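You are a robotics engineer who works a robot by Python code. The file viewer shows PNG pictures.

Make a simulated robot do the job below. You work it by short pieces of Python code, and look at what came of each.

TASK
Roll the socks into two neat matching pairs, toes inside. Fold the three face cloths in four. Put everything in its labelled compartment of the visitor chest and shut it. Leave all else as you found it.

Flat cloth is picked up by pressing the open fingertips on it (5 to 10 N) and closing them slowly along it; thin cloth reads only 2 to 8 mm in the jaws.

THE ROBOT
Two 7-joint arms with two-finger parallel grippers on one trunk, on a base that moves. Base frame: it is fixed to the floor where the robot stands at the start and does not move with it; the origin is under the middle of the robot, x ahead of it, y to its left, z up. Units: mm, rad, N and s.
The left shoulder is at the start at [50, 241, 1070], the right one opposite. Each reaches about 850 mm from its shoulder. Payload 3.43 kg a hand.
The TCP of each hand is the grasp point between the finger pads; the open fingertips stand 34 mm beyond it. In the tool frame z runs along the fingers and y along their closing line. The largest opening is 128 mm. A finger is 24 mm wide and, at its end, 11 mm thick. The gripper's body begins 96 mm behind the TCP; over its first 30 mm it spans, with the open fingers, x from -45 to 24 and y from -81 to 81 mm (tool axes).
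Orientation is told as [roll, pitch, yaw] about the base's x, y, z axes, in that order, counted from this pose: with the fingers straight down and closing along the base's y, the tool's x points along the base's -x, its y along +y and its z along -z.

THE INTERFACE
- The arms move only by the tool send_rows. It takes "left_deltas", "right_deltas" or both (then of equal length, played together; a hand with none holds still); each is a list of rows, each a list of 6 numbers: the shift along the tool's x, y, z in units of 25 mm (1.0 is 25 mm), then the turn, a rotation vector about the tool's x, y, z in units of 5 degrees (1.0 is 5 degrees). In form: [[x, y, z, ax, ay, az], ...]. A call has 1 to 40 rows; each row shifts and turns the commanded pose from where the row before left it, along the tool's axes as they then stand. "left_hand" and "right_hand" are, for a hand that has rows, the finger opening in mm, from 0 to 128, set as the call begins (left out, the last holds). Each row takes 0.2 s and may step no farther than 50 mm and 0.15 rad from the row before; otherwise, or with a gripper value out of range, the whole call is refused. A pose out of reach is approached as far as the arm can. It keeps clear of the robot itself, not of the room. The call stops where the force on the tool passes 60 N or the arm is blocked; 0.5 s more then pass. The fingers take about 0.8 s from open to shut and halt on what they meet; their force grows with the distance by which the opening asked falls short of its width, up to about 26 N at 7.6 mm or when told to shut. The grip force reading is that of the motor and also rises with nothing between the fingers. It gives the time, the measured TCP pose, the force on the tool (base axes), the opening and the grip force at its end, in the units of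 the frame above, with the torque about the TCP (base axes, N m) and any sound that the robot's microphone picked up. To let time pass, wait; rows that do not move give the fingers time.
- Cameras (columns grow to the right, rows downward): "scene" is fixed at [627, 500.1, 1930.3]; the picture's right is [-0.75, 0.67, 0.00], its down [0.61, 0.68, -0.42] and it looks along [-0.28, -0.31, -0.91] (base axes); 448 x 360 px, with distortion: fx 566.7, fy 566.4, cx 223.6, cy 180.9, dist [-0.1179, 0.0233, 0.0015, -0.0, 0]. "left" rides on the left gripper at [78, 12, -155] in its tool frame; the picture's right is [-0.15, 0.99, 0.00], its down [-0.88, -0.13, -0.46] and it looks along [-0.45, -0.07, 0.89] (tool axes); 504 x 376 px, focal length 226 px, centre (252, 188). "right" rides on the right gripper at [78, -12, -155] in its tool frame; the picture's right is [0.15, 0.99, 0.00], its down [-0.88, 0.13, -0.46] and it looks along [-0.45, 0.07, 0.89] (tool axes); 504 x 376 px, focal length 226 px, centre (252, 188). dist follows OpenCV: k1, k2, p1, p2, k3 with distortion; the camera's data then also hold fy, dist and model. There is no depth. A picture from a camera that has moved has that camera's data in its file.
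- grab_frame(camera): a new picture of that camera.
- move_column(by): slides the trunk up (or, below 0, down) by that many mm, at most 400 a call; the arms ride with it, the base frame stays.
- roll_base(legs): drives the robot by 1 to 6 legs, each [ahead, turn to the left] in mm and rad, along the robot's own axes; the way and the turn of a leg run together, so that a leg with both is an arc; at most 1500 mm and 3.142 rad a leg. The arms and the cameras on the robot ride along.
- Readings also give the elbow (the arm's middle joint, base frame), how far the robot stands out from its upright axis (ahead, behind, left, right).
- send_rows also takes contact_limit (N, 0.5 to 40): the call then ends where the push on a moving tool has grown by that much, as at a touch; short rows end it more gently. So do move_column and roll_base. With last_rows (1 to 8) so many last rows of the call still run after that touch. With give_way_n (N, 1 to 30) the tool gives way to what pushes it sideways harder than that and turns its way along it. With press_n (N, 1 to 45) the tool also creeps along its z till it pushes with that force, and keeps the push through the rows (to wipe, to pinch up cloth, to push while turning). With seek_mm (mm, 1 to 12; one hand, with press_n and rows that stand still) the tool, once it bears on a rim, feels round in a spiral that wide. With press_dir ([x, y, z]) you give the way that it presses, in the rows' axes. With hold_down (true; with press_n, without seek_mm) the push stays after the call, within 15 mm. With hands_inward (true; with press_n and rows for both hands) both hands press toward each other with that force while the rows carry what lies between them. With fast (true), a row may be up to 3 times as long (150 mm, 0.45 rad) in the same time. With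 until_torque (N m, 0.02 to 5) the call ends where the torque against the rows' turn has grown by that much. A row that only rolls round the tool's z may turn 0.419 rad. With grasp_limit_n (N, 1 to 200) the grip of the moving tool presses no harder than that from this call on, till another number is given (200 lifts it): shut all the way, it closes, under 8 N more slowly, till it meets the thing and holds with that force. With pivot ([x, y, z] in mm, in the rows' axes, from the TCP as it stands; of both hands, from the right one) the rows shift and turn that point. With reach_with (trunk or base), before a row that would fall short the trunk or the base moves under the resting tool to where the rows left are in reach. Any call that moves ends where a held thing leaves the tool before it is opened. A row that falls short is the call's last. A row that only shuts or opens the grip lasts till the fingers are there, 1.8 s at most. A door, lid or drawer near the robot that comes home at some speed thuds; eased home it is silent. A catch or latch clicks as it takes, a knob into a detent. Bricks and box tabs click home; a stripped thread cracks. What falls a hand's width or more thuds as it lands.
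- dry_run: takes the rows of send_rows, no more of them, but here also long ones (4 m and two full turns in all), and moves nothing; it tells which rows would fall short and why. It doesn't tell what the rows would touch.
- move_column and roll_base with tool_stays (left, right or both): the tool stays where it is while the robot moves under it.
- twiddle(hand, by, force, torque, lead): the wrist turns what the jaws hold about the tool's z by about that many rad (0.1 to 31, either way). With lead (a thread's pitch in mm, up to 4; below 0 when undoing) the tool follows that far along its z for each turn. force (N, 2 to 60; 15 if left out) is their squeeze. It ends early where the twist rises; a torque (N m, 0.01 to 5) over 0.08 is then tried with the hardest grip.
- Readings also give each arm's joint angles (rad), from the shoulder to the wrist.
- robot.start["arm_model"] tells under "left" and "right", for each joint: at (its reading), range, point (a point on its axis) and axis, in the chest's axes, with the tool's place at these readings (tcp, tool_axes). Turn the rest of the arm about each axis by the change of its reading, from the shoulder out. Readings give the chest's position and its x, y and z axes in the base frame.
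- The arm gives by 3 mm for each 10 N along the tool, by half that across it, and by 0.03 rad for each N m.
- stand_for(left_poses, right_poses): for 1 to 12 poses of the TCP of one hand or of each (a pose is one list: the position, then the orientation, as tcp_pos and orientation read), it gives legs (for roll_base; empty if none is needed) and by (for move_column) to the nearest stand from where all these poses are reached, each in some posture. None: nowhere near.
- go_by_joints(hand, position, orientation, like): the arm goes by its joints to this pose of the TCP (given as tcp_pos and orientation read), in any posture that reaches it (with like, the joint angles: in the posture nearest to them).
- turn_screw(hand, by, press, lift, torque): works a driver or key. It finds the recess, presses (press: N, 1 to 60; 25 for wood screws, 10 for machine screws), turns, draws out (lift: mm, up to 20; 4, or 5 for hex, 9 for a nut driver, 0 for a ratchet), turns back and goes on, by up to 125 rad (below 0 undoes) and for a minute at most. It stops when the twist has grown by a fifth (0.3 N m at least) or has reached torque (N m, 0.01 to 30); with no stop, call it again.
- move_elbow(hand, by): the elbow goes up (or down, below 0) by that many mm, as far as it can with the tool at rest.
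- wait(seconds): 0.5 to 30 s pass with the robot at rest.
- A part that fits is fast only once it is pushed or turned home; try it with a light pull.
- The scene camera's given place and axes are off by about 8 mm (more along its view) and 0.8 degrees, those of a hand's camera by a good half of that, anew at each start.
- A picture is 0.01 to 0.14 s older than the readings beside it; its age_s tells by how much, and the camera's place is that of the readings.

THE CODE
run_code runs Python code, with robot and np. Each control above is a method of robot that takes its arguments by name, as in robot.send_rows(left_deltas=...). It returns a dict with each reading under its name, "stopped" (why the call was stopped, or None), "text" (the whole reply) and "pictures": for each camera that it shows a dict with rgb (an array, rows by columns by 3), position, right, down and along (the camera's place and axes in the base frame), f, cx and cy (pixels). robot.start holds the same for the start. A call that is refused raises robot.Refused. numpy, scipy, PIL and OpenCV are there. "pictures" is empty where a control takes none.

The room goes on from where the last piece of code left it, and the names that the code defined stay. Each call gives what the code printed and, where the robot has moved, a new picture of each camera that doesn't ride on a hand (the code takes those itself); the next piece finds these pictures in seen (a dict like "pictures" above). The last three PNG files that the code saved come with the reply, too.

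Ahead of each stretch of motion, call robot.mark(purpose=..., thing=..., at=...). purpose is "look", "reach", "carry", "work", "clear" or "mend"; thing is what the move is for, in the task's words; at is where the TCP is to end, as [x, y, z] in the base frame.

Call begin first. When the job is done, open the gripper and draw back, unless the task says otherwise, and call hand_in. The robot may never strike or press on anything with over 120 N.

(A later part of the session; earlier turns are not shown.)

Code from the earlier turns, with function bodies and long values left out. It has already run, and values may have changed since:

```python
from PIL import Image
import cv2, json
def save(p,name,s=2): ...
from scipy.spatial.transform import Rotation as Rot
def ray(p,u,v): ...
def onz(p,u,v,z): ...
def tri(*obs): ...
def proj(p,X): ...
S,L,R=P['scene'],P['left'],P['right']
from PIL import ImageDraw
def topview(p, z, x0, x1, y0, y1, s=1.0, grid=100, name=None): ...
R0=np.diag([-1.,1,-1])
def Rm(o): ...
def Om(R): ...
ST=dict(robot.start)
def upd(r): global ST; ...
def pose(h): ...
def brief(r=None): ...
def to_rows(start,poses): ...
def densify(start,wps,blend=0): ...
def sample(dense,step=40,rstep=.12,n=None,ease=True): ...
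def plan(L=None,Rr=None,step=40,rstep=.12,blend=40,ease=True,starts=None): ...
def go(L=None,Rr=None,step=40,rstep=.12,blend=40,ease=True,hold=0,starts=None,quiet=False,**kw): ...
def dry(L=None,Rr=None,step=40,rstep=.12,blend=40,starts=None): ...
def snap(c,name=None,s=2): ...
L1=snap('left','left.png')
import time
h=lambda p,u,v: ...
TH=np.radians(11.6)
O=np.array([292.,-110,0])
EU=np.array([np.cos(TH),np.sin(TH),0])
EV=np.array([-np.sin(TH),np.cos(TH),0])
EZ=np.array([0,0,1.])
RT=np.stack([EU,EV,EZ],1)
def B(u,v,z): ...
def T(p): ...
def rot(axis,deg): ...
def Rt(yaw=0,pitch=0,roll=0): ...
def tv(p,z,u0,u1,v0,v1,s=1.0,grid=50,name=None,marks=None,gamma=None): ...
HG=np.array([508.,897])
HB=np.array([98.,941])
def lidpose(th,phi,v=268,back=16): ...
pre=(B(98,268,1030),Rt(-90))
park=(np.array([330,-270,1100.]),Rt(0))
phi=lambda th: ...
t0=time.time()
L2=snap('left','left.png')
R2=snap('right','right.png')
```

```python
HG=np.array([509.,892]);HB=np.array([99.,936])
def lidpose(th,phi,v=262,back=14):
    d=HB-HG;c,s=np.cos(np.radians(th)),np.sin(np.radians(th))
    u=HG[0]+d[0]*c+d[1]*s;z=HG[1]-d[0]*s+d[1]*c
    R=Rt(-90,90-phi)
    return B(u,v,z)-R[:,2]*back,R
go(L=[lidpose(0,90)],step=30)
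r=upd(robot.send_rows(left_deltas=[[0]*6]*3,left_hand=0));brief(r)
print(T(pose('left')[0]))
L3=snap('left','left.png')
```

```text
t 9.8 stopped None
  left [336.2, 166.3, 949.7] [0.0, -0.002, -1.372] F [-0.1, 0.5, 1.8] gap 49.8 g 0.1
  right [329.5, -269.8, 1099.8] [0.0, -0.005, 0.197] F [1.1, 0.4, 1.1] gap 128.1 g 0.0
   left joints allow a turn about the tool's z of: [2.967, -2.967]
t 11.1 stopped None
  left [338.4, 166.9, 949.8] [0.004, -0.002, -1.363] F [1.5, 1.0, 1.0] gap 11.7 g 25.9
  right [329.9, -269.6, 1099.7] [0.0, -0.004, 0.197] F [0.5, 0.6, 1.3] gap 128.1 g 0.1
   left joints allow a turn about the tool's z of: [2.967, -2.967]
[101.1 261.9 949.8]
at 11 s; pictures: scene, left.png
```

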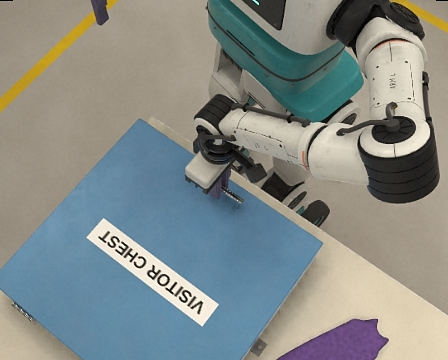

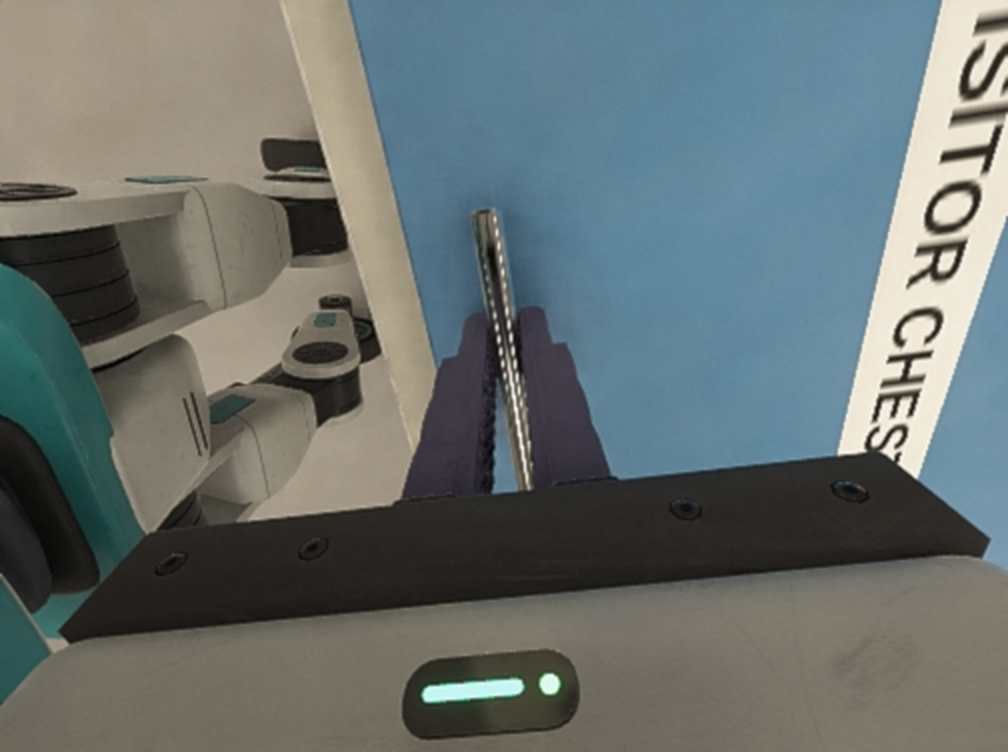

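```python
HB=np.array([101.3,936]);HG=np.array([511.,892])
robot.mark(purpose='work',thing='lid of the visitor chest',at=list(lidpose(72,65)[0]))
r=go(L=[lidpose(t,phi(t)) for t in np.arange(2.5,25.1,2.5)],step=25,blend=0,hold=3)
print(RT.T@np.array(ST['left_contact_force']),T(pose('left')[0]),T(lidpose(25,phi(25))[0]))
L4=snap('left','left.png')
```

```text
t 13.6 stopped None
  left [388.8, 177.7, 1119.3] [0.239, 0.007, -1.365] F [-1.9, 1.5, -6.0] gap 11.7 g 26.0
  right [329.6, -269.5, 1099.9] [0.0, -0.005, 0.197] F [0.2, 0.7, 1.2] gap 128.1 g 0.1
   left joints allow a turn about the tool's z of: [2.967, -3.142]
[-1.6  1.9 -6. ] [ 152.7  262.4 1119.3] [ 154.8  262.  1118.6]
at 14 s; pictures: scene, left.png
```

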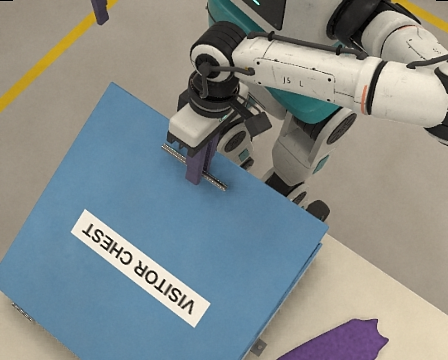

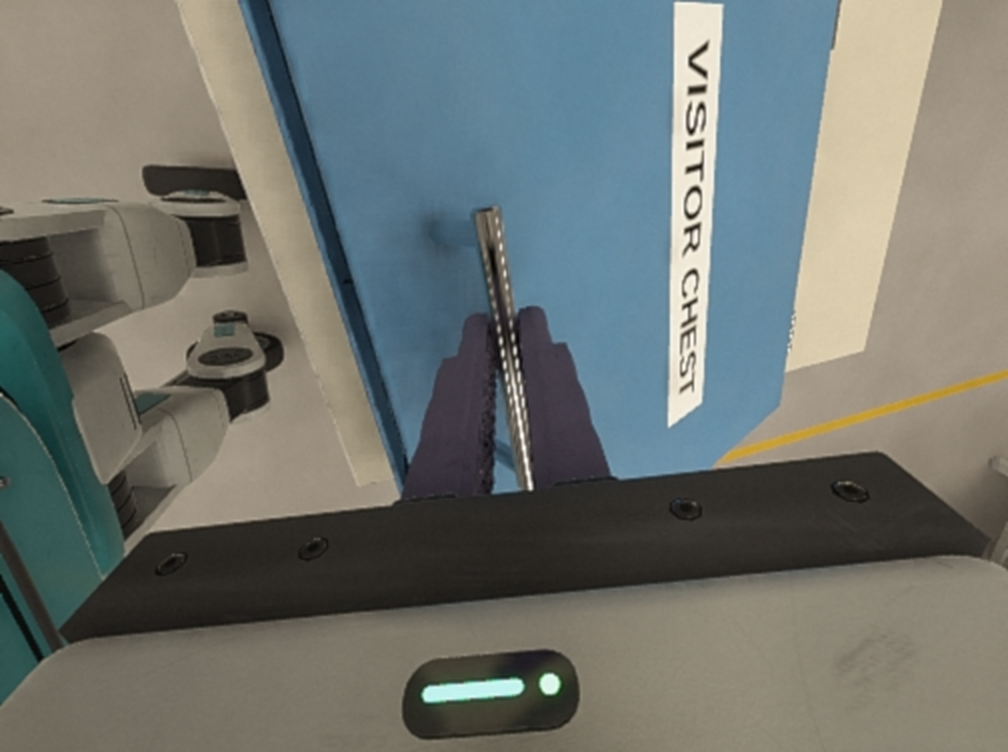

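```python
def lidF(th):
    F=RT.T@np.array(ST['left_contact_force']);a=np.radians(th+6)
    print('th',th,'tang',round(F[0]*np.sin(a)+F[2]*np.cos(a),1),'rad',round(-F[0]*np.cos(a)+F[2]*np.sin(a),1),'err',T(pose('left')[0])-T(lidpose(th,phi(th))[0]))
lidF(25)
dry(L=[lidpose(t,phi(t)) for t in np.arange(27.5,75.1,2.5)],step=25,blend=0)
r=go(L=[lidpose(t,phi(t)) for t in np.arange(27.5,60.1,2.5)],step=28,blend=0,hold=3)
lidF(60)
print(ST['left_joint angles'],ST['left_elbow'])
for t in (70,75,80,85):
    dry(L=[lidpose(x,phi(x)) for x in np.arange(62.5,t+.1,2.5)],step=25,blend=0)
```

```text
th 25 tang -5.9 rad -1.8 err [-2.2  0.4  0.7]
left hand would fall short: row 11, 12, 13, 14, 15, 16 (row 11: joint 2 at its end (1 is at the shoulder); short by 19.0 mm and 0.0 rad; another posture of the arm reaches the last pose; with reach_with the robot looks for a place from which the rows are in reach)
t 15.9 stopped None
  left [550.7, 212.6, 1277.3] [0.4, 0.002, -1.363] F [-5.7, 5.1, -0.4] gap 11.7 g 26.1
  right [328.8, -269.0, 1100.5] [0.0, -0.005, 0.197] F [-0.3, 1.7, -0.1] gap 128.1 g 0.0
   left hand out of reach, approached as far as the arm can: row 9 (row 9: joint 2 at its end (1 is at the shoulder); short by 6.0 mm and 0.0 rad) | left joints allow a turn about the tool's z of: [2.269, -3.491]
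th 60 tang -4.3 rad 1.5 err [-20.5   2.   -4.4]
[-0.97, 2.567, 1.55, 1.374, 1.667, -1.756, -0.583] [274.0, 393.0, 1373.0]
left hand would fall short: row 1, 2, 3, 4, 5 (row 1: joint 2 at its end (1 is at the shoulder); short by 10.0 mm and 0.0 rad; another posture of the arm reaches the last pose; with reach_with the robot looks for a place from which the rows are in reach)
left hand would fall short: row 1, 2, 3, 4, 5, 6, 7 (row 1: joint 2 at its end (1 is at the shoulder); short by 9.0 mm and 0.0 rad; another posture of the arm reaches the last pose; with reach_with the robot looks for a place from which the rows are in reach)
left hand would fall short: row 1, 2, 3, 4, 5, 6, 7, 8 (row 1: joint 2 at its end (1 is at the shoulder); short by 10.0 mm and 0.0 rad; no clear posture reaches the last pose from here; it does with the base 200.0 mm ahead and 0.0 to the left; it does with the tool turned by [0.105, -0.506, 0.0] rad about the base axes; with reach_with the robot looks for a place from which the rows are in reach)
left hand would fall short: row 1, 2, 3, 4, 5, 6, 7, 8, 9, 10 (row 1: joint 2 at its end (1 is at the shoulder); short by 10.0 mm and 0.0 rad; no clear posture reaches the last pose from here; it does with the base 200.0 mm ahead and 0.0 to the left; with reach_with the robot looks for a place from which the rows are in reach)
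at 16 s; pictures: scene
```

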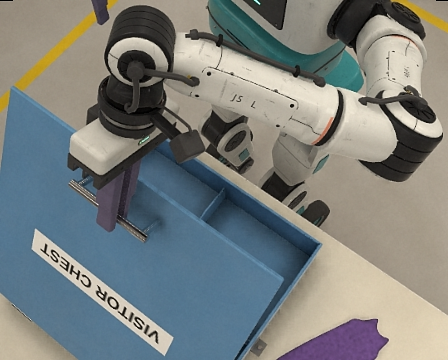

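```python
AM=robot.start['arm_model']
def fk(h,q,full=False):
    m=AM[h];R=np.eye(3);t=np.zeros(3);pts=[];axs=[]
    for i in range(7):
        a=np.array(m['axis'][i]);a=a/np.linalg.norm(a);p=np.array(m['point'][i])
        pts.append(R@p+t);axs.append(R@a)
        Ri=Rot.from_rotvec(a*(q[i]-m['at'][i])).as_matrix()
        t=t+R@(p-Ri@p);R=R@Ri
    A=np.array(m['tool_axes']).T
    u_,_,vt=np.linalg.svd(A);A=u_@vt
    P_=R@np.array(m['tcp'])+t
    return (P_,R@A,np.array(pts),np.array(axs)) if full else (P_,R@A)
def chest(): return np.array(ST['chest position']),np.array(ST['chest axes']).T
def ik(h,p,R,q0,ch=None,it=60,null=0.0):
    cp,cR=ch or chest();p=cR.T@(np.array(p)-cp);R=cR.T@R
    lo,hi=np.array(AM[h]['range']).T;q=np.clip(np.array(q0,float),lo,hi)
    for k in range(it):
        P_,Q,pts,axs=fk(h,q,True)
        e=np.r_[(p-P_)/300,Rot.from_matrix(R@Q.T).as_rotvec()]
        if np.linalg.norm(e)<1e-3 and (k>3 or not null):break
        J=np.r_[np.cross(axs,P_-pts).T/300,axs.T]
        n=np.linalg.norm(e);e=e*min(1,.4/n)
        free=np.ones(7,bool)
        for _ in range(3):
            Jf=J*free;dq=Jf.T@np.linalg.solve(Jf@Jf.T+1e-3*np.eye(6),e)
            bad=((q+dq>hi)|(q+dq<lo))&free
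            if not bad.any():break
            free&=~bad
        if null:
            mid=(lo+hi)/2;g=-((q-mid)/((hi-lo)/2))**5*null
            dq=dq+(np.eye(7)-np.linalg.pinv(J)@J)@g
        q=np.clip(q+dq,lo,hi)
    P_,Q=fk(h,q)
    return q,np.linalg.norm(p-P_),np.linalg.norm(Rot.from_matrix(R@Q.T).as_rotvec())
def iks(h,p,R,ch=None,n=30,seed=0):
    rs=np.random.RandomState(seed);lo,hi=np.array(AM[h]['range']).T;out=[]
    for i in range(n):
        q,e,er=ik(h,p,R,lo+(hi-lo)*rs.rand(7),ch)
        if e<2 and er<.01: out.append(q)
    return out
np.set_printoptions(precision=2)
q=ST['left_joint angles'];print(fk('left',q)[0]+chest()[0],ST['left_tcp_pos'])
for nm,ps in(('now',pose('left')),('75',lidpose(75,65))):
    print(nm)
    for q in sorted(iks('left',*ps,n=60),key=lambda q:q[2])[::2]: print(q,fk('left',q,True)[2][3]+chest()[0])
print(robot.wait.__doc__)
L5=snap('left','left.png');R5=snap('right','right.png')
```

```text
[ 550.27  212.1  1277.35] [550.7, 212.6, 1277.3]
now
[ 2.44  0.52 -2.03  1.37  1.96 -1.52 -0.64] [ 235.33  379.78 1427.33]
[ 2.26  0.57 -1.74  1.37  1.76 -1.68 -0.59] [ 260.57  391.98 1391.44]
[ 2.19  0.57 -1.63  1.37 -1.45  1.74  2.56] [ 269.88  393.54 1377.73]
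[ 2.16  0.57 -1.58  1.37 -1.48  1.76  2.56] [ 273.92  393.63 1371.81]
[ 2.04  0.57 -1.39  1.37 -1.61  1.87  2.56] [ 289.73  391.65 1347.5 ]
[-0.98  2.56  1.57  1.38  1.65 -1.77 -0.58] [ 274.46  394.28 1370.35]
[-0.98  2.56  1.57  1.38 -1.49  1.77  2.56] [ 274.36  394.49 1370.28]
[-1.    2.57  1.59  1.37  1.64 -1.78 -0.58] [ 276.14  393.97 1368.11]
75
[ 2.23  0.05 -2.51  0.33  2.43 -1.54 -1.24] [ 304.27  246.55 1397.48]
[ 2.16  0.11 -1.96  0.34  1.88 -1.62 -1.19] [ 311.22  257.72 1386.32]
[ 2.15  0.12 -1.87  0.35  1.8  -1.63 -1.18] [ 312.33  259.67 1384.35]
[ 2.09  0.12 -1.56  0.34  1.5  -1.69 -1.18] [ 317.48  259.95 1375.74]
[ 2.04  0.11 -1.2   0.34 -2.    1.75  1.95] [ 322.88  258.12 1366.22]
[ 1.93 -0.07  0.18  0.34  2.86  1.84  1.74] [ 331.5   222.37 1348.23]
[ 2.06 -0.06  0.33  0.08  2.73  1.71  1.77] [ 313.5   231.02 1383.06]
[ 1.95 -0.13  0.54  0.34  2.49  1.81  1.68] [ 329.05  211.4  1351.45]
[ 1.97 -0.15  0.66  0.34  2.36  1.8   1.67] [ 327.71  208.47 1353.57]
[ 1.97 -0.16  0.75  0.34 -0.87 -1.79 -1.48] [ 326.73  206.15 1355.01]
[ 1.98 -0.16  0.78  0.34  2.25  1.78  1.65] [ 326.57  205.15 1355.07]
[ 1.99 -0.17  0.9   0.33 -1.02 -1.76 -1.5 ] [ 324.68  203.82 1358.54]
[ 2.03 -0.2   1.18  0.34  1.85  1.72  1.62] [ 320.95  198.57 1364.27]
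[ 2.09 -0.08  1.41  0.08  1.65  1.68  1.75] [ 317.05  236.31 1377.43]
[ 2.12 -0.21  1.73  0.33  1.32  1.63  1.63] [ 312.59  198.07 1378.95]
[ 2.24 -0.14  2.56  0.34  0.51  1.52  1.71] [ 302.32  210.78 1397.61]
None
at 16 s; pictures: left.png, right.png
```

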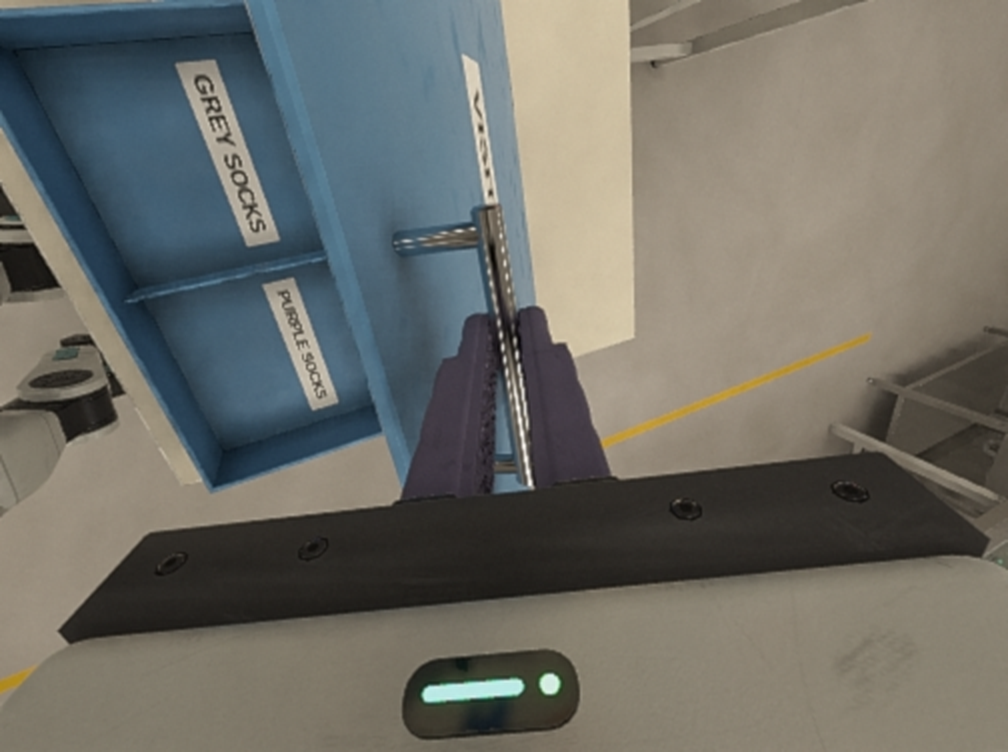

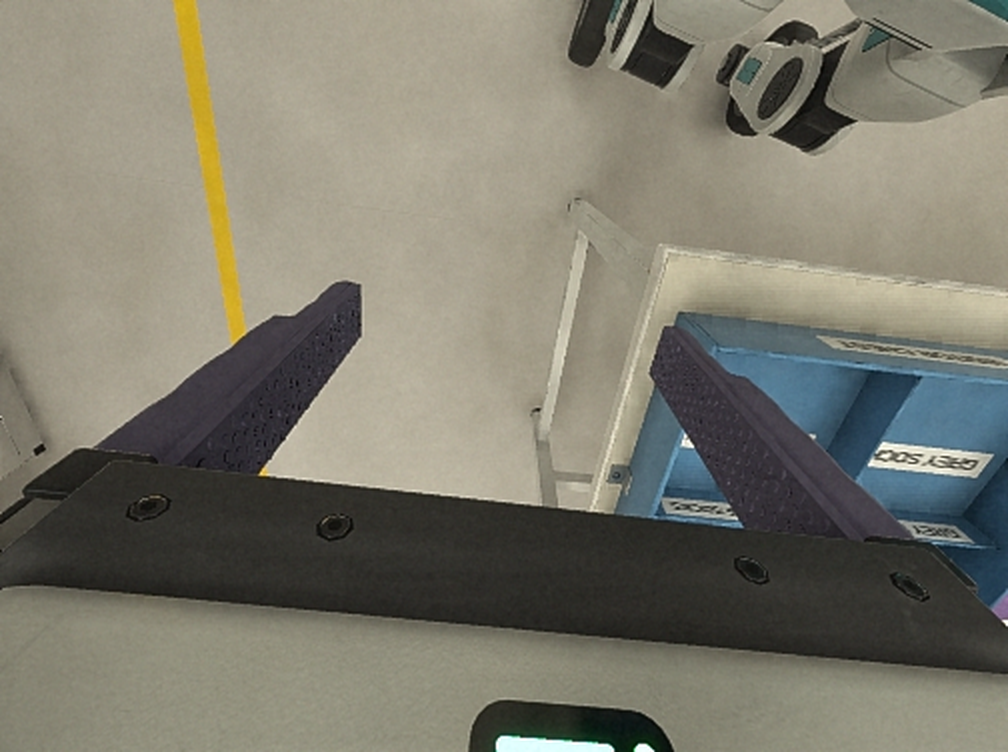

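```python
r=upd(robot.send_rows(left_deltas=[[0]*6]*5,left_hand=24));brief(r)
print(RT.T@np.array(ST['left_contact_force']))
L6=snap('left','left.png')
```

```text
t 17.9 stopped None
  left [552.0, 211.7, 1276.9] [0.396, 0.002, -1.36] F [0.4, 1.4, -0.2] gap 23.7 g 0.0
  right [329.6, -269.7, 1099.8] [0.0, -0.005, 0.197] F [-0.4, 1.4, -0.7] gap 128.1 g 0.0
   left joints allow a turn about the tool's z of: [2.269, -3.491]
[ 0.67  1.29 -0.2 ]
at 18 s; pictures: scene, left.png
```

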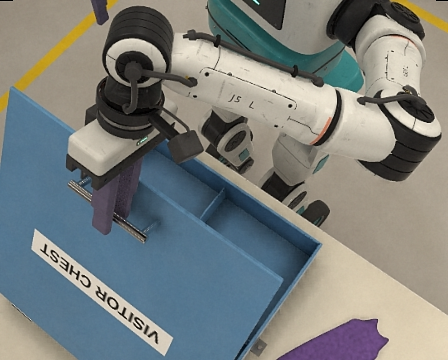

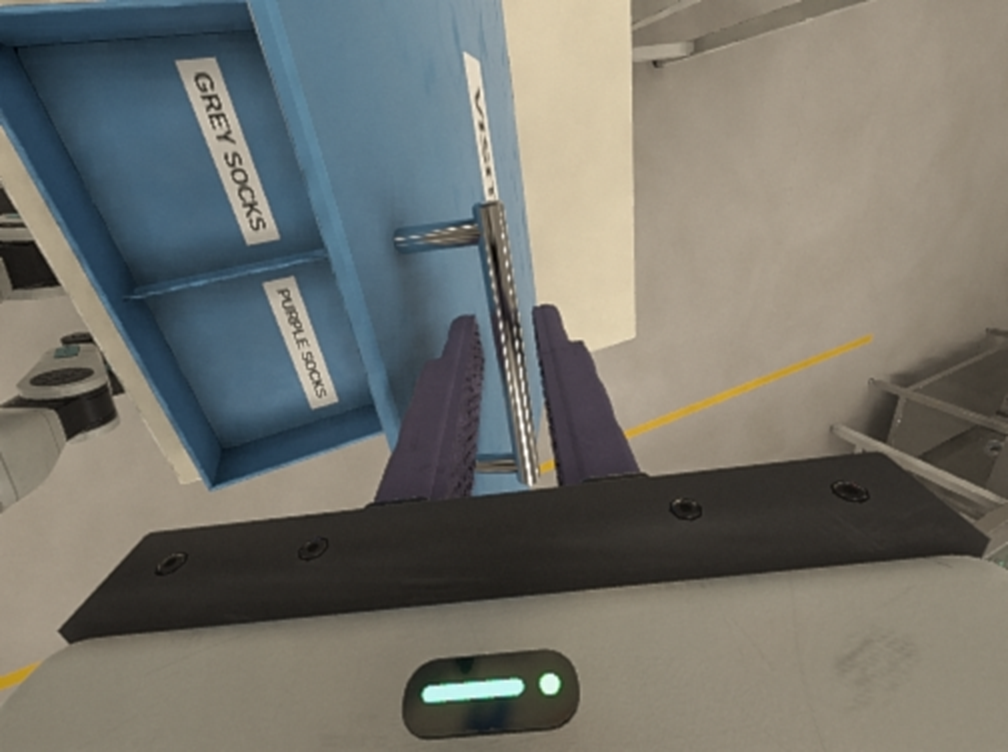

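```python
pL,RL=pose('left')
# lid angle from the bar
bar=T(pL+RL[:,2]*14);print(bar,np.degrees(np.arctan2(bar[2]-HG[1],HG[0]-bar[0]))-6.1)
S2=seen['scene']
for u,v in[(12,87),(283,278)]:
    o,d=ray(S2,u,v)
    for z in(1240,1260,1280):
        x=T(onz(S2,u,v,z));print(x,np.hypot(x[0]-HG[0],x[2]-HG[1]),np.degrees(np.arctan2(x[2]-HG[1],HG[0]-x[0])))
def pushpose(th,r=360,v=110,gap=0):
    a=np.radians(th);tip=B(HG[0]-r*np.cos(a)-(8+gap)*np.sin(a),v,HG[1]+r*np.sin(a)-(8+gap)*np.cos(a))
    R=rot(EZ,10)@Rt(0,72)
    return tip-R[:,2]*34,R
Lw=[(pL-RL[:,2]*75,RL),(B(170,420,1310),Rt(-55,15)),(B(30,600,1180),Rt(-10))]
Rw=[(B(150,20,1170),Rt(0,55)),pushpose(57,gap=35)]
dry(L=Lw,Rr=Rw)
dry(Rr=Rw+[pushpose(t) for t in (57,62,67,72,77)])
```

```text
[ 324.78  262.92 1263.98] 57.306355688468884
[ 261.79   -1.67 1240.  ] 428.02890312045565 54.39295793153439
[ 267.27   13.74 1260.  ] 441.394203576442 56.482983999298995
[ 272.75   29.15 1280.  ] 455.3119174569501 58.44772170178865
[ 259.98  480.48 1240.  ] 429.0859729778901 54.196323166480155
[ 265.51  481.92 1260.  ] 442.367793441419 56.293065419300326
[ 271.04  483.37 1280.  ] 456.207091707067 58.26510734730314
left hand would fall short: row 1, 2 (row 1: joint 2 at its end (1 is at the shoulder); short by 8.0 mm and 0.0 rad; another posture of the arm reaches the last pose; with reach_with the robot looks for a place from which the rows are in reach)
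every row is in reach
at 18 s; pictures: scene
```

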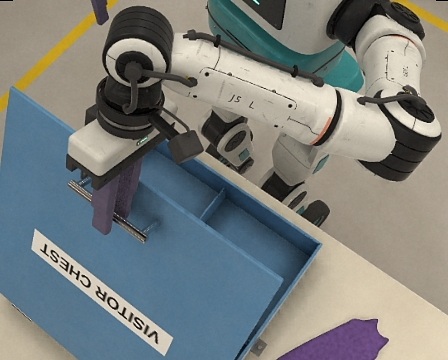

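```python
Ra=rot(RL[:,1],-14)@RL
print(RT.T@Ra[:,2],RT.T@RL[:,2])
if (RT.T@Ra[:,2])[1]>0: Ra=rot(RL[:,1],14)@RL
Lw=[(pL-RL[:,2]*60+EV*8,Ra),(B(170,430,1310),Rt(-55,15,-10)),(B(30,620,1180),Rt(-10))]
dry(L=Lw,Rr=Rw,blend=20)
```

```text
[ 0.38 -0.24 -0.9 ] [ 0.39  0.01 -0.92]
every row is in reach
at 18 s; pictures: scene
```

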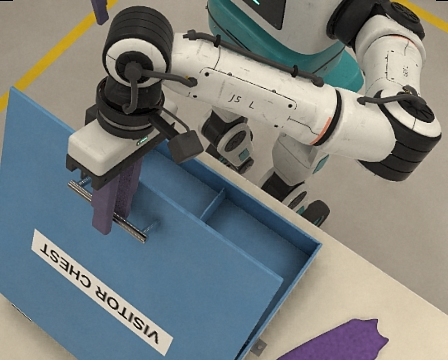

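```python
Lw=[(pL-RL[:,2]*60+EV*8,Ra),(B(170,430,1328),Rt(-55,15,-10)),(B(30,620,1180),Rt(-10))]
robot.mark(purpose='reach',thing='underside of the lid of the visitor chest',at=list(Rw[-1][0]))
go(L=Lw,Rr=Rw,blend=20,left_hand=30,right_hand=20)
print(ST['left_joint angles'],ST['right_joint angles'])
R6=snap('right','right.png');L6=snap('left','left.png')
```

```text
t 21.8 stopped None
  left [205.1, 507.5, 1170.3] [-0.01, -0.014, 0.004] F [0.3, -0.2, 1.4] gap 29.7 g 0.0
  right [512.4, 42.8, 1180.7] [-0.004, -1.251, 0.384] F [-1.4, 1.1, -0.9] gap 20.1 g 0.0
   left joints allow a turn about the tool's z of: [3.142, -3.142] | right joints allow a turn about the tool's z of: [4.887, -2.618]
[0.935, 2.258, -0.642, 2.011, 2.112, -1.733, -0.009] [2.119, 0.311, -1.943, 2.147, -2.583, 1.183, -1.239]
at 22 s; pictures: scene, right.png, left.png
```

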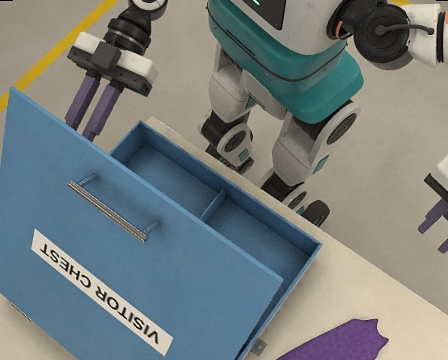

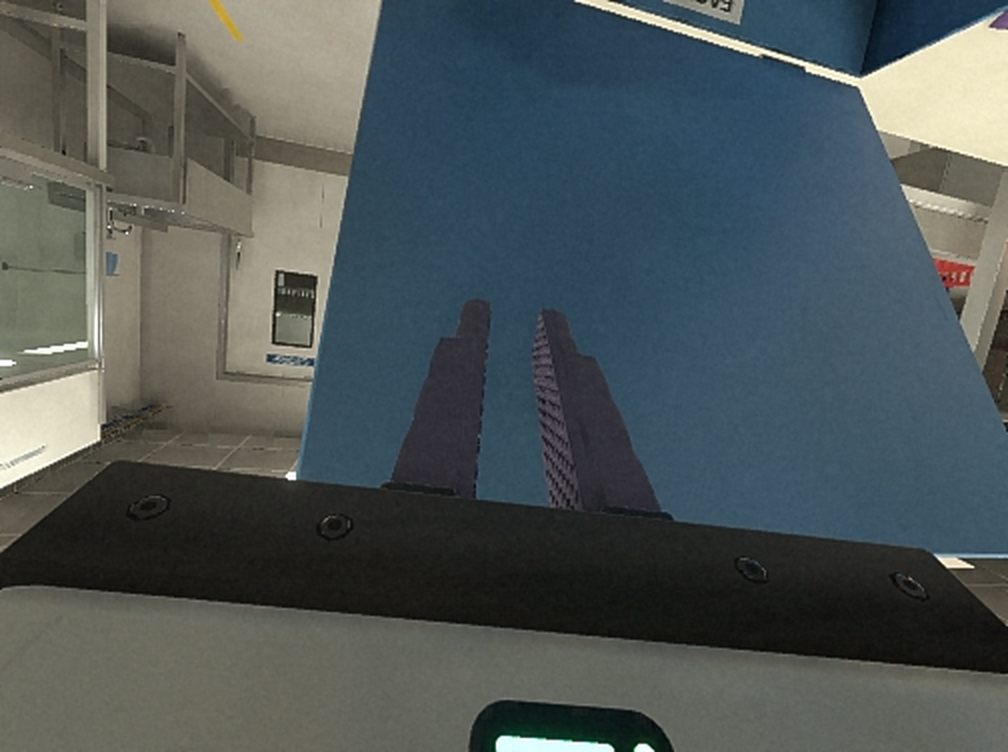

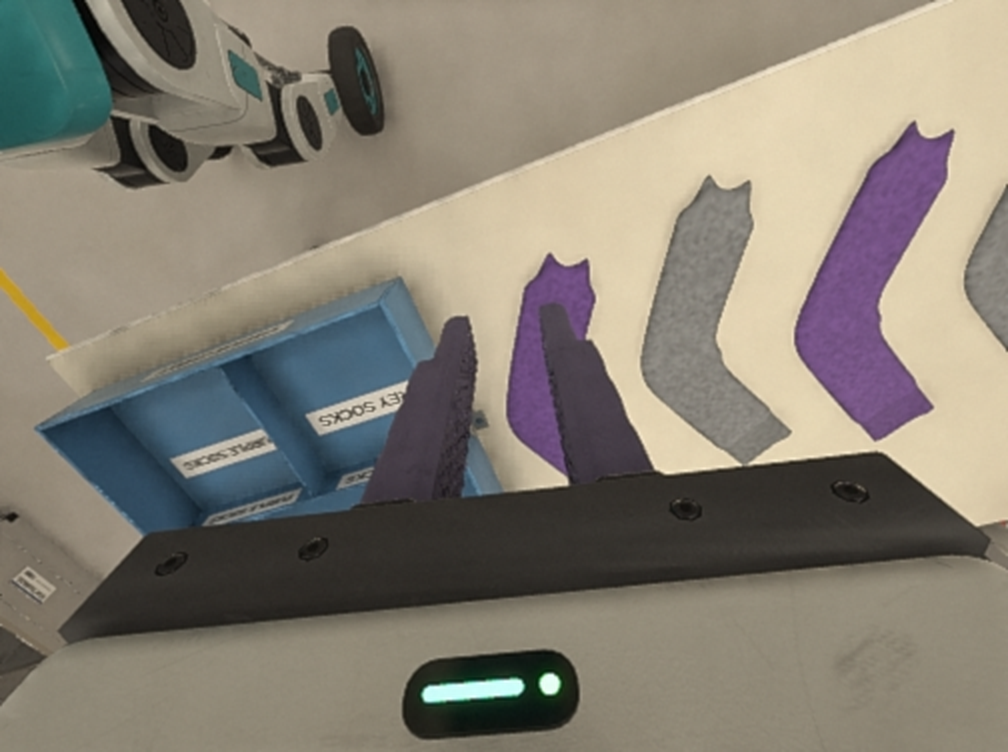

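```python
robot.mark(purpose='work',thing='lid of the visitor chest',at=list(pushpose(77)[0]))
r=go(Rr=[pushpose(t) for t in (57,62,67,72,77)],step=16,blend=10)
if not r['stopped']:
    tg=(B(170,90,1120),Rt(15,18))
    robot.mark(purpose='clear',thing='lid of the visitor chest',at=list(tg[0]))
    go(Rr=[(B(290,100,1200),rot(EZ,10)@Rt(0,60)),tg],right_hand=100)
R7=snap('right','right.png')
```

```text
t 24.5 stopped None
  left [205.7, 507.4, 1170.6] [-0.007, -0.014, 0.003] F [0.0, 0.1, 1.0] gap 29.7 g 0.1
  right [652.7, 70.7, 1251.5] [0.019, -1.253, 0.363] F [-3.8, 2.5, -3.6] gap 19.8 g 0.1
   right joints allow a turn about the tool's z of: [5.411, -2.094]
t 26.9 stopped None
  left [205.5, 507.4, 1170.6] [-0.009, -0.012, 0.004] F [-0.6, 0.0, 0.8] gap 29.7 g 0.1
  right [440.8, 12.9, 1119.3] [-0.089, -0.309, 0.473] F [0.7, 1.5, 0.6] gap 99.9 g 0.0
   right joints allow a turn about the tool's z of: [5.76, -0.873]
at 27 s; pictures: scene, right.png
```

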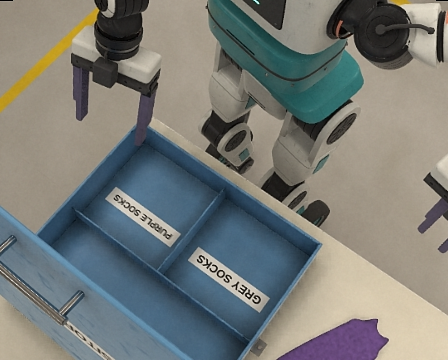

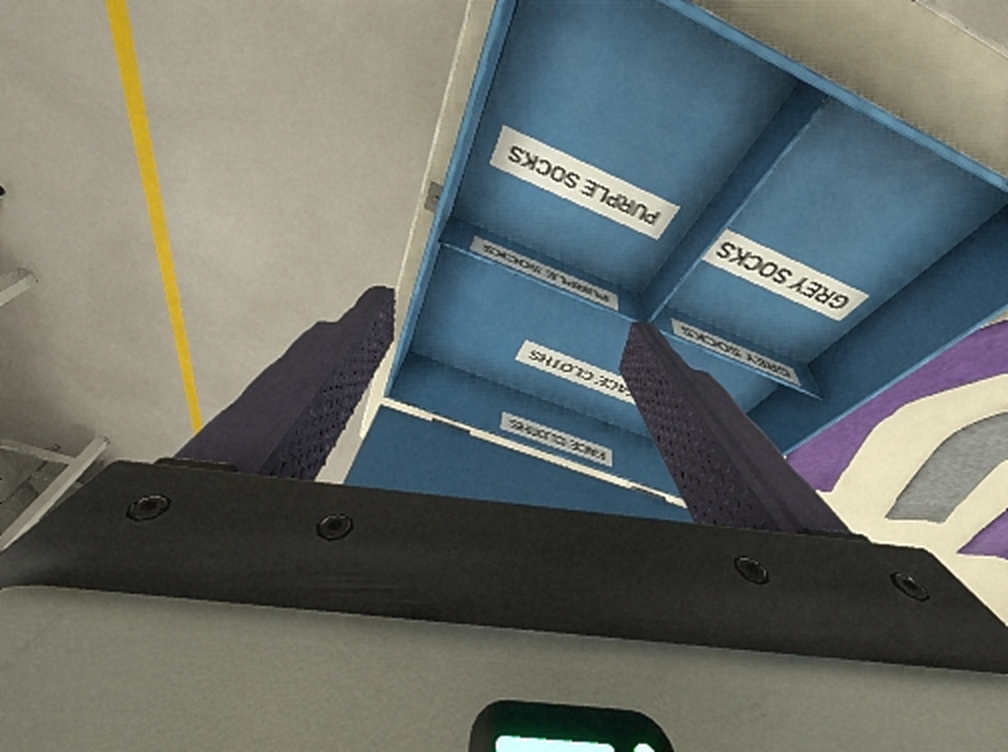

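```python
S3=seen['scene']
a=tv(S3,0,-1600,300,-1200,1800,.35,200);b=tv(L1,0,-1600,300,-1200,1800,.35,200)
I=Image.new('RGB',(a.width,a.height*2));I.paste(a,(0,0));I.paste(b,(0,a.height));I.save('a.png')
tv(L6,798,0,560,480,1200,1.8,50,'b.png')
def CH(u,v,hd=0,z=1100): return B(u,v,z),rot(EZ,hd+np.degrees(TH))
ch=CH(-200,900)
for nm,hh,ps in(('L cuff','left',(B(430,645,831),Rt(30-90,15))),('L cuff2','left',(B(440,1030,831),Rt(30-90,15))),('L cuff y','left',(B(430,645,831),Rt(30,15))),
   ('R cuff','right',(B(430,645,831),Rt(120,0))),('R cuff2','right',(B(440,1030,831),Rt(120,0))),('L toe','left',(B(130,650,831),Rt(-25-90,0)))):
    s=iks(hh,*ps,ch=ch,n=12);print(nm,len(s),[q for q in s if q[1]<1.57][:2])
```

```text
L cuff 0 []
L cuff2 5 [array([ 1.89,  0.16, -2.41,  1.09, -1.05,  0.9 ,  2.82]), array([ 0.95, -0.34,  0.16,  1.09,  2.77,  1.76,  2.11])]
L cuff y 0 []
R cuff 4 [array([ 1.17, -0.14,  0.43,  0.77,  2.67,  1.86,  0.85]), array([ 1.27,  0.31, -0.85,  0.76,  0.91, -1.76, -1.81])]
R cuff2 0 []
L toe 0 []
at 27 s; pictures: a.png, b.png
```

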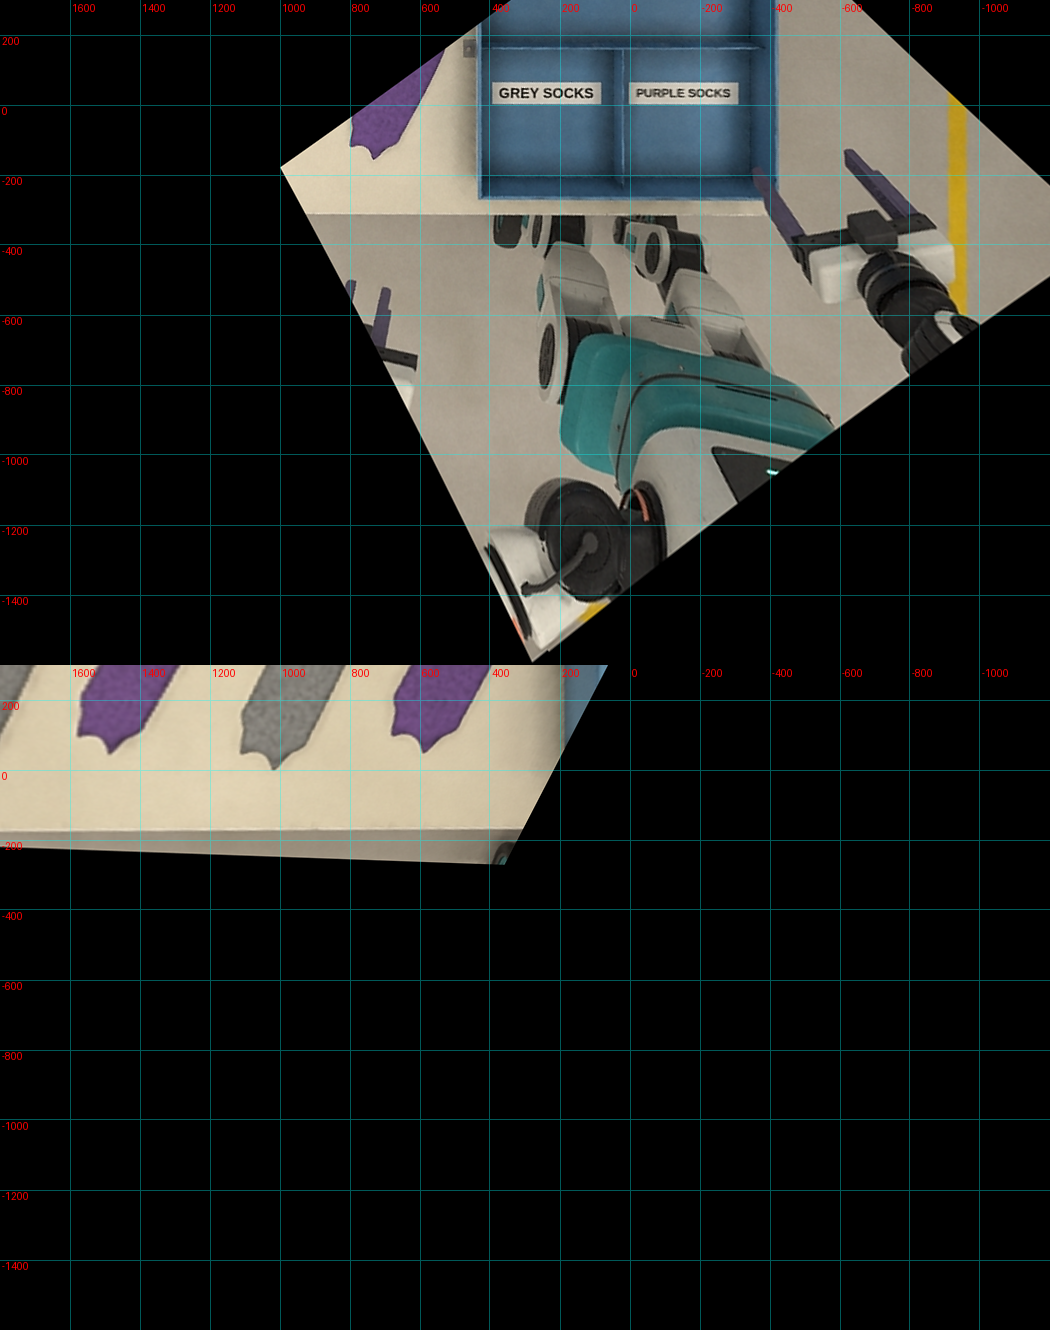

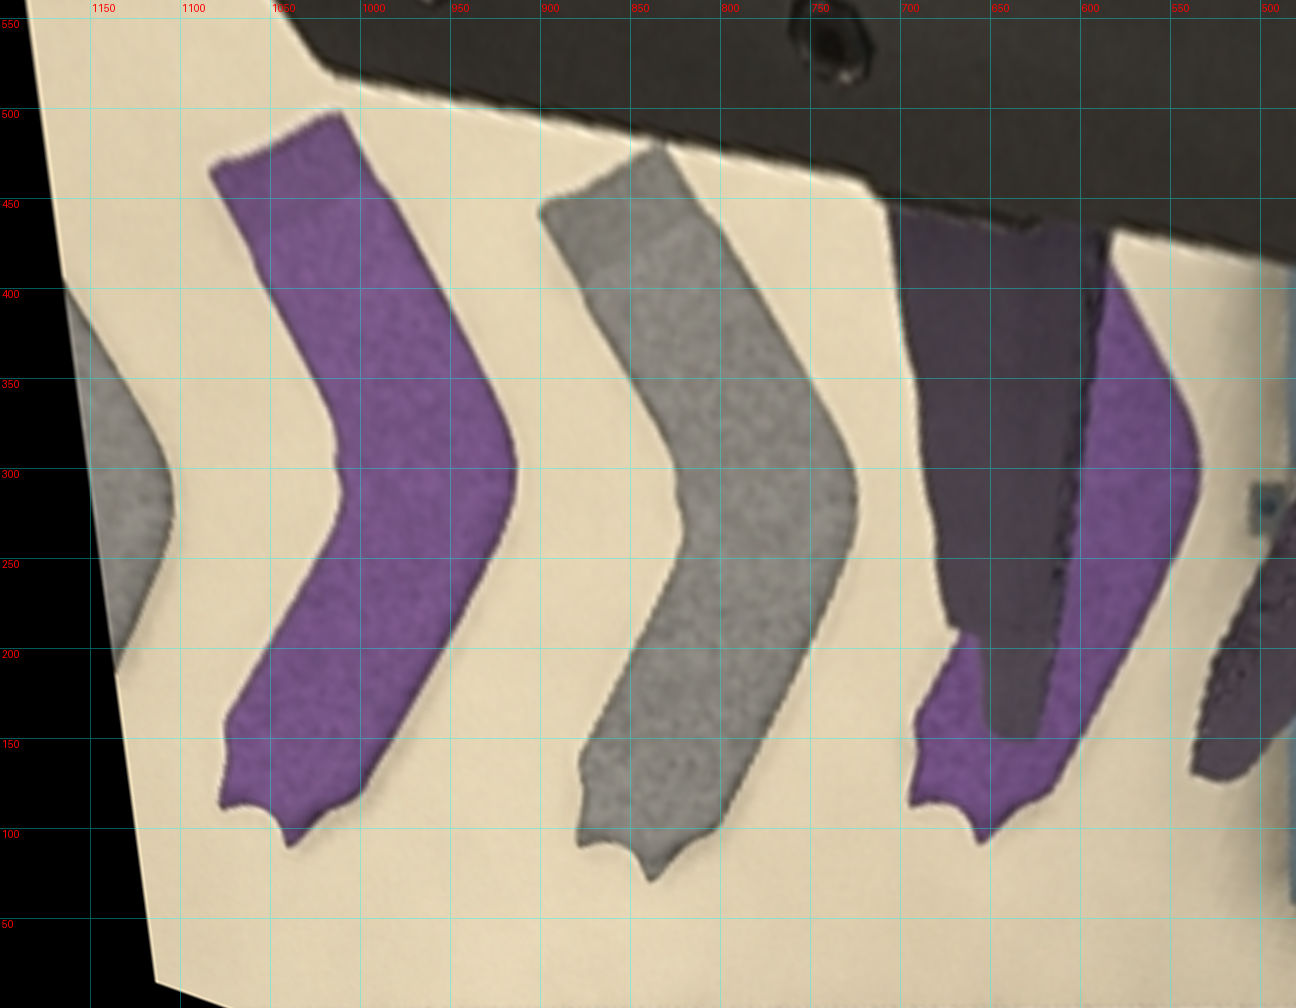

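```python
def wrist_ok(h,p,R,ch):
    # quick analytic test on the normal shoulder branch; returns best joint margin score or None
    cp,cR=ch;w=cR.T@(np.array(p)-R[:,2]*236-cp);zt=cR.T@R[:,2]
    sg=1 if h=='left' else -1
    s=np.array([50,241*sg,0]);d=w-s;D=np.linalg.norm(d);a,b=311.,301.
    if D>a+b-12 or D<215: return -1
    n=d/D;c=(a*a-b*b+D*D)/(2*D);r=np.sqrt(a*a-c*c)
    e1=np.cross(n,[0,0,1.]);e1/=np.linalg.norm(e1);e2=np.cross(n,e1)
    ph=np.linspace(0,2*np.pi,72);E=c*n+r*(np.outer(np.cos(ph),e1)+np.outer(np.sin(ph),e2))
    q2=np.arcsin(E[:,1]*sg/a);q1=np.arctan2(E[:,0],-E[:,2])
    f=(d-E)/b;q6=np.arccos(np.clip(f@zt,-1,1))
    m=np.minimum.reduce([q2+.3,2.0-q6,q1+1.1,2.95-q1,(E[:,2]+cp[2]-900)/200])
    return min(m.max(),(a+b-D)/100)
def pinchR(yaw,tilt): return rot(EZ,yaw)@Rt(0,tilt)
best=[]
pairs={'purple':[((440,652),(140,648)),((450,1032),(140,1030))],'grey':[((430,850),(120,832)),((430,1235),(120,1215))]}
for nm,prs in [('purple',pairs['purple']),('grey',pairs['grey']),('both',pairs['purple']+pairs['grey'])]:
  for far,near in(('left','right'),('right','left')):
    res=[]
    for hd in range(-40,41,10):
        a=np.radians(hd);u=-55-max(140*np.cos(a)+150*abs(np.sin(a)),140)
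        for v in range(600,1300,40):
            for z in (1070,1130):
                ch=CH(u,v,hd,z)
                sc=min(min(wrist_ok(far,B(*f,831),pinchR(25,25),ch),wrist_ok(near,B(*n,831),pinchR(-25,0),ch)) for f,n in prs)
                res.append((round(sc,2),hd,round(u),v,z))
    print(nm,far,sorted(res)[::-1][:4])
```

```text
purple left [(-1, 40, -259, 1280, 1130), (-1, 40, -259, 1280, 1070), (-1, 40, -259, 1240, 1130), (-1, 40, -259, 1240, 1070)]
purple right [(np.float64(-0.48), 0, -195, 920, 1070), (np.float64(-0.49), 0, -195, 920, 1130), (np.float64(-0.57), 10, -219, 880, 1070), (np.float64(-0.58), 10, -219, 880, 1130)]
grey left [(-1, 40, -259, 1280, 1130), (-1, 40, -259, 1280, 1070), (-1, 40, -259, 1240, 1130), (-1, 40, -259, 1240, 1070)]
grey right [(np.float64(-0.55), 0, -195, 1120, 1070), (np.float64(-0.56), 30, -251, 960, 1070), (np.float64(-0.56), 0, -195, 1120, 1130), (np.float64(-0.62), 10, -219, 1080, 1070)]
both left [(-1, 40, -259, 1280, 1130), (-1, 40, -259, 1280, 1070), (-1, 40, -259, 1240, 1130), (-1, 40, -259, 1240, 1070)]
both right [(-1, 40, -259, 1280, 1130), (-1, 40, -259, 1280, 1070), (-1, 40, -259, 1240, 1130), (-1, 40, -259, 1240, 1070)]
at 27 s; pictures: none, as the robot has not moved
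```

```python
for zc in (1070,1200):
  for tilt in (0,25):
    print('chest z',zc,'tilt',tilt)
    ch=(np.array([0,0,zc]),np.eye(3));R=Rm([0,-np.radians(tilt),0])
    ys=range(850,-401,-50);print('    ',' '.join('%4d'%y for y in ys))
    for x in range(750,199,-50):
        print('%4d'%x,' '.join(('%4.1f'%m if m>=0 else '   .') for m in [wrist_ok('left',[x,y,831],R,ch) for y in ys]))
```

```text
chest z 1070 tilt 0
      850  800  750  700  650  600  550  500  450  400  350  300  250  200  150  100   50    0  -50 -100 -150 -200 -250 -300 -350 -400
 750    .    .    .    .    .    .    .    .    .    .    .    .    .    .    .    .    .    .    .    .    .    .    .    .    .    .
 700    .    .    .    .    .    .    .    .    .    .    .    .    .    .    .    .    .    .    .    .    .    .    .    .    .    .
 650    .    .    .    .    .    .    .    .    .    .    .    .    .    .    .    .    .    .    .    .    .    .    .    .    .    .
 600    .    .    .    .    .    .    .    .  0.2  0.4  0.5  0.6  0.6  0.6  0.5  0.4  0.3    .    .    .    .    .    .    .    .    .
 550    .    .    .    .    .    .  0.2  0.5  0.7  0.9  0.9  0.8  0.8  0.7  0.7  0.6  0.4  0.3  0.1    .    .    .    .    .    .    .
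 500    .    .    .    .    .  0.4  0.7  0.8  0.8  0.8  0.8  0.8  0.9  0.8  0.7  0.6  0.5  0.4  0.2  0.0    .    .    .    .    .    .
 450    .    .    .    .  0.4  0.7  0.7  0.7  0.7  0.7  0.8  0.8  0.8  0.9  0.8  0.7  0.6  0.4  0.3  0.1    .    .    .    .    .    .
 400    .    .    .  0.3  0.7  0.7  0.7  0.6  0.6  0.7  0.7  0.8  0.8  0.8  0.8  0.7  0.6  0.5  0.3  0.2    .    .    .    .    .    .
 350    .    .  0.2  0.6  0.8  0.7  0.6  0.6  0.5  0.5  0.6  0.7  0.8  0.8  0.9  0.8  0.6  0.5  0.3  0.2  0.0    .    .    .    .    .
 300    .    .  0.4  0.9  0.8  0.7  0.6  0.5  0.5  0.4  0.5  0.6  0.7  0.8  0.9  0.8  0.6  0.5  0.3  0.2    .    .    .    .    .    .
 250    .  0.2  0.7  0.9  0.8  0.7  0.6  0.5  0.4  0.4  0.3    .    .    .  0.8  0.7  0.6  0.4  0.3  0.1    .    .    .    .    .    .
 200    .  0.3  0.8  0.9  0.8  0.7  0.6  0.5  0.4  0.3    .    .    .    .    .    .  0.5  0.3  0.2  0.0    .    .    .    .    .    .
chest z 1070 tilt 25
      850  800  750  700  650  600  550  500  450  400  350  300  250  200  150  100   50    0  -50 -100 -150 -200 -250 -300 -350 -400
 750    .    .    .    .    .    .    .    .    .    .    .    .    .    .    .    .    .    .    .    .    .    .    .    .    .    .
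 700    .    .    .    .    .    .    .    .  0.2  0.4  0.5  0.6  0.6  0.6  0.5  0.4  0.3    .    .    .    .    .    .    .    .    .
 650    .    .    .    .    .    .  0.2  0.5  0.7  0.9  1.0  1.0  0.9  0.8  0.7  0.6  0.4  0.3  0.1    .    .    .    .    .    .    .
 600    .    .    .    .    .  0.4  0.7  0.9  1.1  1.1  1.1  1.1  1.0  0.9  0.8  0.7  0.5  0.4  0.2  0.0    .    .    .    .    .    .
 550    .    .    .    .  0.4  0.7  1.0  1.0  1.0  1.0  1.0  1.0  1.0  1.0  0.8  0.7  0.6  0.4  0.3  0.1    .    .    .    .    .    .
 500    .    .    .  0.3  0.7  1.0  0.9  0.9  0.9  1.0  1.0  1.0  1.0  1.0  0.9  0.8  0.6  0.5  0.3  0.2    .    .    .    .    .    .
 450    .    .  0.2  0.6  0.9  0.8  0.8  0.8  0.8  0.9  0.9  0.9  0.9  0.9  0.9  0.8  0.6  0.5  0.3  0.2  0.0    .    .    .    .    .
 400    .    .  0.4  0.9  0.8  0.7  0.6  0.5  0.5  0.7  0.8  0.9  0.9  0.9  0.9  0.8  0.6  0.5  0.3  0.2    .    .    .    .    .    .
 350    .  0.2  0.6  0.8  0.8  0.7  0.6  0.5  0.5  0.4  0.6    .    .    .  0.8  0.7  0.6  0.4  0.3  0.1    .    .    .    .    .    .
 300    .  0.3  0.8  0.8  0.8  0.7  0.6  0.6  0.5  0.4    .    .    .    .    .    .  0.5  0.3  0.2  0.0    .    .    .    .    .    .
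 250    .  0.4  0.7  0.8  0.8  0.8  0.7  0.6  0.5    .    .    .    .    .    .    .  0.3  0.2  0.1    .    .    .    .    .    .    .
 200    .  0.5  0.7  0.7  0.7  0.7  0.7  0.7  0.6    .    .    .    .    .    .    .    .  0.1    .    .    .    .    .    .    .    .
chest z 1200 tilt 0
      850  800  750  700  650  600  550  500  450  400  350  300  250  200  150  100   50    0  -50 -100 -150 -200 -250 -300 -350 -400
 750    .    .    .    .    .    .    .    .    .    .    .    .    .    .    .    .    .    .    .    .    .    .    .    .    .    .
 700    .    .    .    .    .    .    .    .    .    .    .    .    .    .    .    .    .    .    .    .    .    .    .    .    .    .
 650    .    .    .    .    .    .    .    .    .    .    .    .    .    .    .    .    .    .    .    .    .    .    .    .    .    .
 600    .    .    .    .    .    .    .    .    .  0.2  0.4  0.4  0.5  0.4  0.4  0.3  0.1    .    .    .    .    .    .    .    .    .
 550    .    .    .    .    .    .    .  0.3  0.5  0.7  0.8  0.9  0.8  0.8  0.7  0.5  0.4  0.2  0.0    .    .    .    .    .    .    .
 500    .    .    .    .    .  0.2  0.5  0.8  1.0  1.1  1.0  1.0  0.9  0.8  0.7  0.6  0.5  0.3  0.2    .    .    .    .    .    .    .
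 450    .    .    .    .  0.2  0.6  0.9  1.1  1.1  1.1  1.1  1.1  1.0  0.9  0.8  0.7  0.6  0.4  0.3  0.1    .    .    .    .    .    .
 400    .    .    .  0.2  0.6  0.9  1.0  1.0  1.0  1.0  1.1  1.1  1.0  1.0  0.9  0.7  0.6  0.5  0.3  0.1    .    .    .    .    .    .
 350    .    .    .  0.5  0.9  0.9  0.9  0.9  1.0  1.0  1.0  1.1  1.1  1.0  0.9  0.8  0.6  0.5  0.3  0.2  0.0    .    .    .    .    .
 300    .    .  0.3  0.7  1.0  0.9  0.9  0.8  0.8  0.9  1.0  1.0  1.1  1.0  0.9  0.8  0.6  0.5  0.3  0.2  0.0    .    .    .    .    .
 250    .    .  0.5  0.9  1.0  0.9  0.8  0.8  0.8  0.7  0.9  1.0  1.1  1.0  0.9  0.7  0.6  0.5  0.3  0.1    .    .    .    .    .    .
 200    .  0.2  0.6  1.1  1.0  0.9  0.9  0.8  0.8  0.8  0.8    .    .    .  0.8  0.7  0.5  0.4  0.3  0.1    .    .    .    .    .    .
chest z 1200 tilt 25
      850  800  750  700  650  600  550  500  450  400  350  300  250  200  150  100   50    0  -50 -100 -150 -200 -250 -300 -350 -400
 750    .    .    .    .    .    .    .    .    .    .    .    .    .    .    .    .    .    .    .    .    .    .    .    .    .    .
 700    .    .    .    .    .    .    .    .    .  0.2  0.3  0.4  0.4  0.4  0.3  0.2    .    .    .    .    .    .    .    .    .    .
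 650    .    .    .    .    .    .    .  0.3  0.5  0.6  0.8  0.8  0.9  0.8  0.6  0.5  0.4  0.2    .    .    .    .    .    .    .    .
 600    .    .    .    .    .  0.2  0.4  0.7  0.9  1.1  1.1  1.1  1.0  0.9  0.8  0.6  0.5  0.3  0.2    .    .    .    .    .    .    .
 550    .    .    .    .  0.2  0.5  0.8  1.1  1.3  1.3  1.2  1.2  1.1  1.0  0.8  0.7  0.6  0.4  0.3  0.1    .    .    .    .    .    .
 500    .    .    .  0.1  0.5  0.9  1.2  1.4  1.4  1.3  1.3  1.2  1.1  1.0  0.9  0.8  0.6  0.5  0.3  0.1    .    .    .    .    .    .
 450    .    .    .  0.4  0.8  1.2  1.4  1.4  1.3  1.3  1.3  1.2  1.1  1.0  0.9  0.8  0.6  0.5  0.3  0.2    .    .    .    .    .    .
 400    .    .  0.2  0.7  1.1  1.0  0.9  0.8  1.3  1.3  1.2  1.2  1.1  1.0  0.9  0.7  0.6  0.5  0.3  0.2  0.0    .    .    .    .    .
 350    .    .  0.4  0.9  1.0  1.0  0.9  0.9  0.8  0.8  1.2  1.1  1.1  0.9  0.8  0.7  0.6  0.4  0.3  0.2    .    .    .    .    .    .
 300    .  0.1  0.6  1.0  1.0  1.0  0.9  0.9  0.8  0.8  0.9  1.1  1.0  0.8  0.7  0.6  0.5  0.4  0.2  0.1    .    .    .    .    .    .
 250    .  0.2  0.7  1.0  1.0  1.0  1.0  0.9  0.9  0.9    .    .    .    .    .  0.5  0.4  0.3  0.2  0.1    .    .    .    .    .    .
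 200    .  0.3  0.8  1.0  1.0  0.9  0.9  1.0  0.9  1.0    .    .    .    .    .  0.3  0.2  0.2  0.1  0.0    .    .    .    .    .    .
at 27 s; pictures: none, as the robot has not moved
```

```python
# silhouettes of the body, projected on several heights (visual hull from the side view L2 and the scene view)
ims=[]
for p,zs in((S3,(800,950)),(L2,(800,950)),(L6,(800,950))):
    for z in zs: ims.append(topview(p,z,-250,350,-300,350,.65,50))
W,H=ims[0].size;I=Image.new('RGB',(W*3,H*2))
for i,m in enumerate(ims): I.paste(m,(W*(i//2),H*(i%2)))
I.save('a.png');print(L2['position'],L6['position'])
```

```text
[ 329.1  250.7 1187.7] [ 125.9  520.6 1324. ]
at 27 s; pictures: a.png
```

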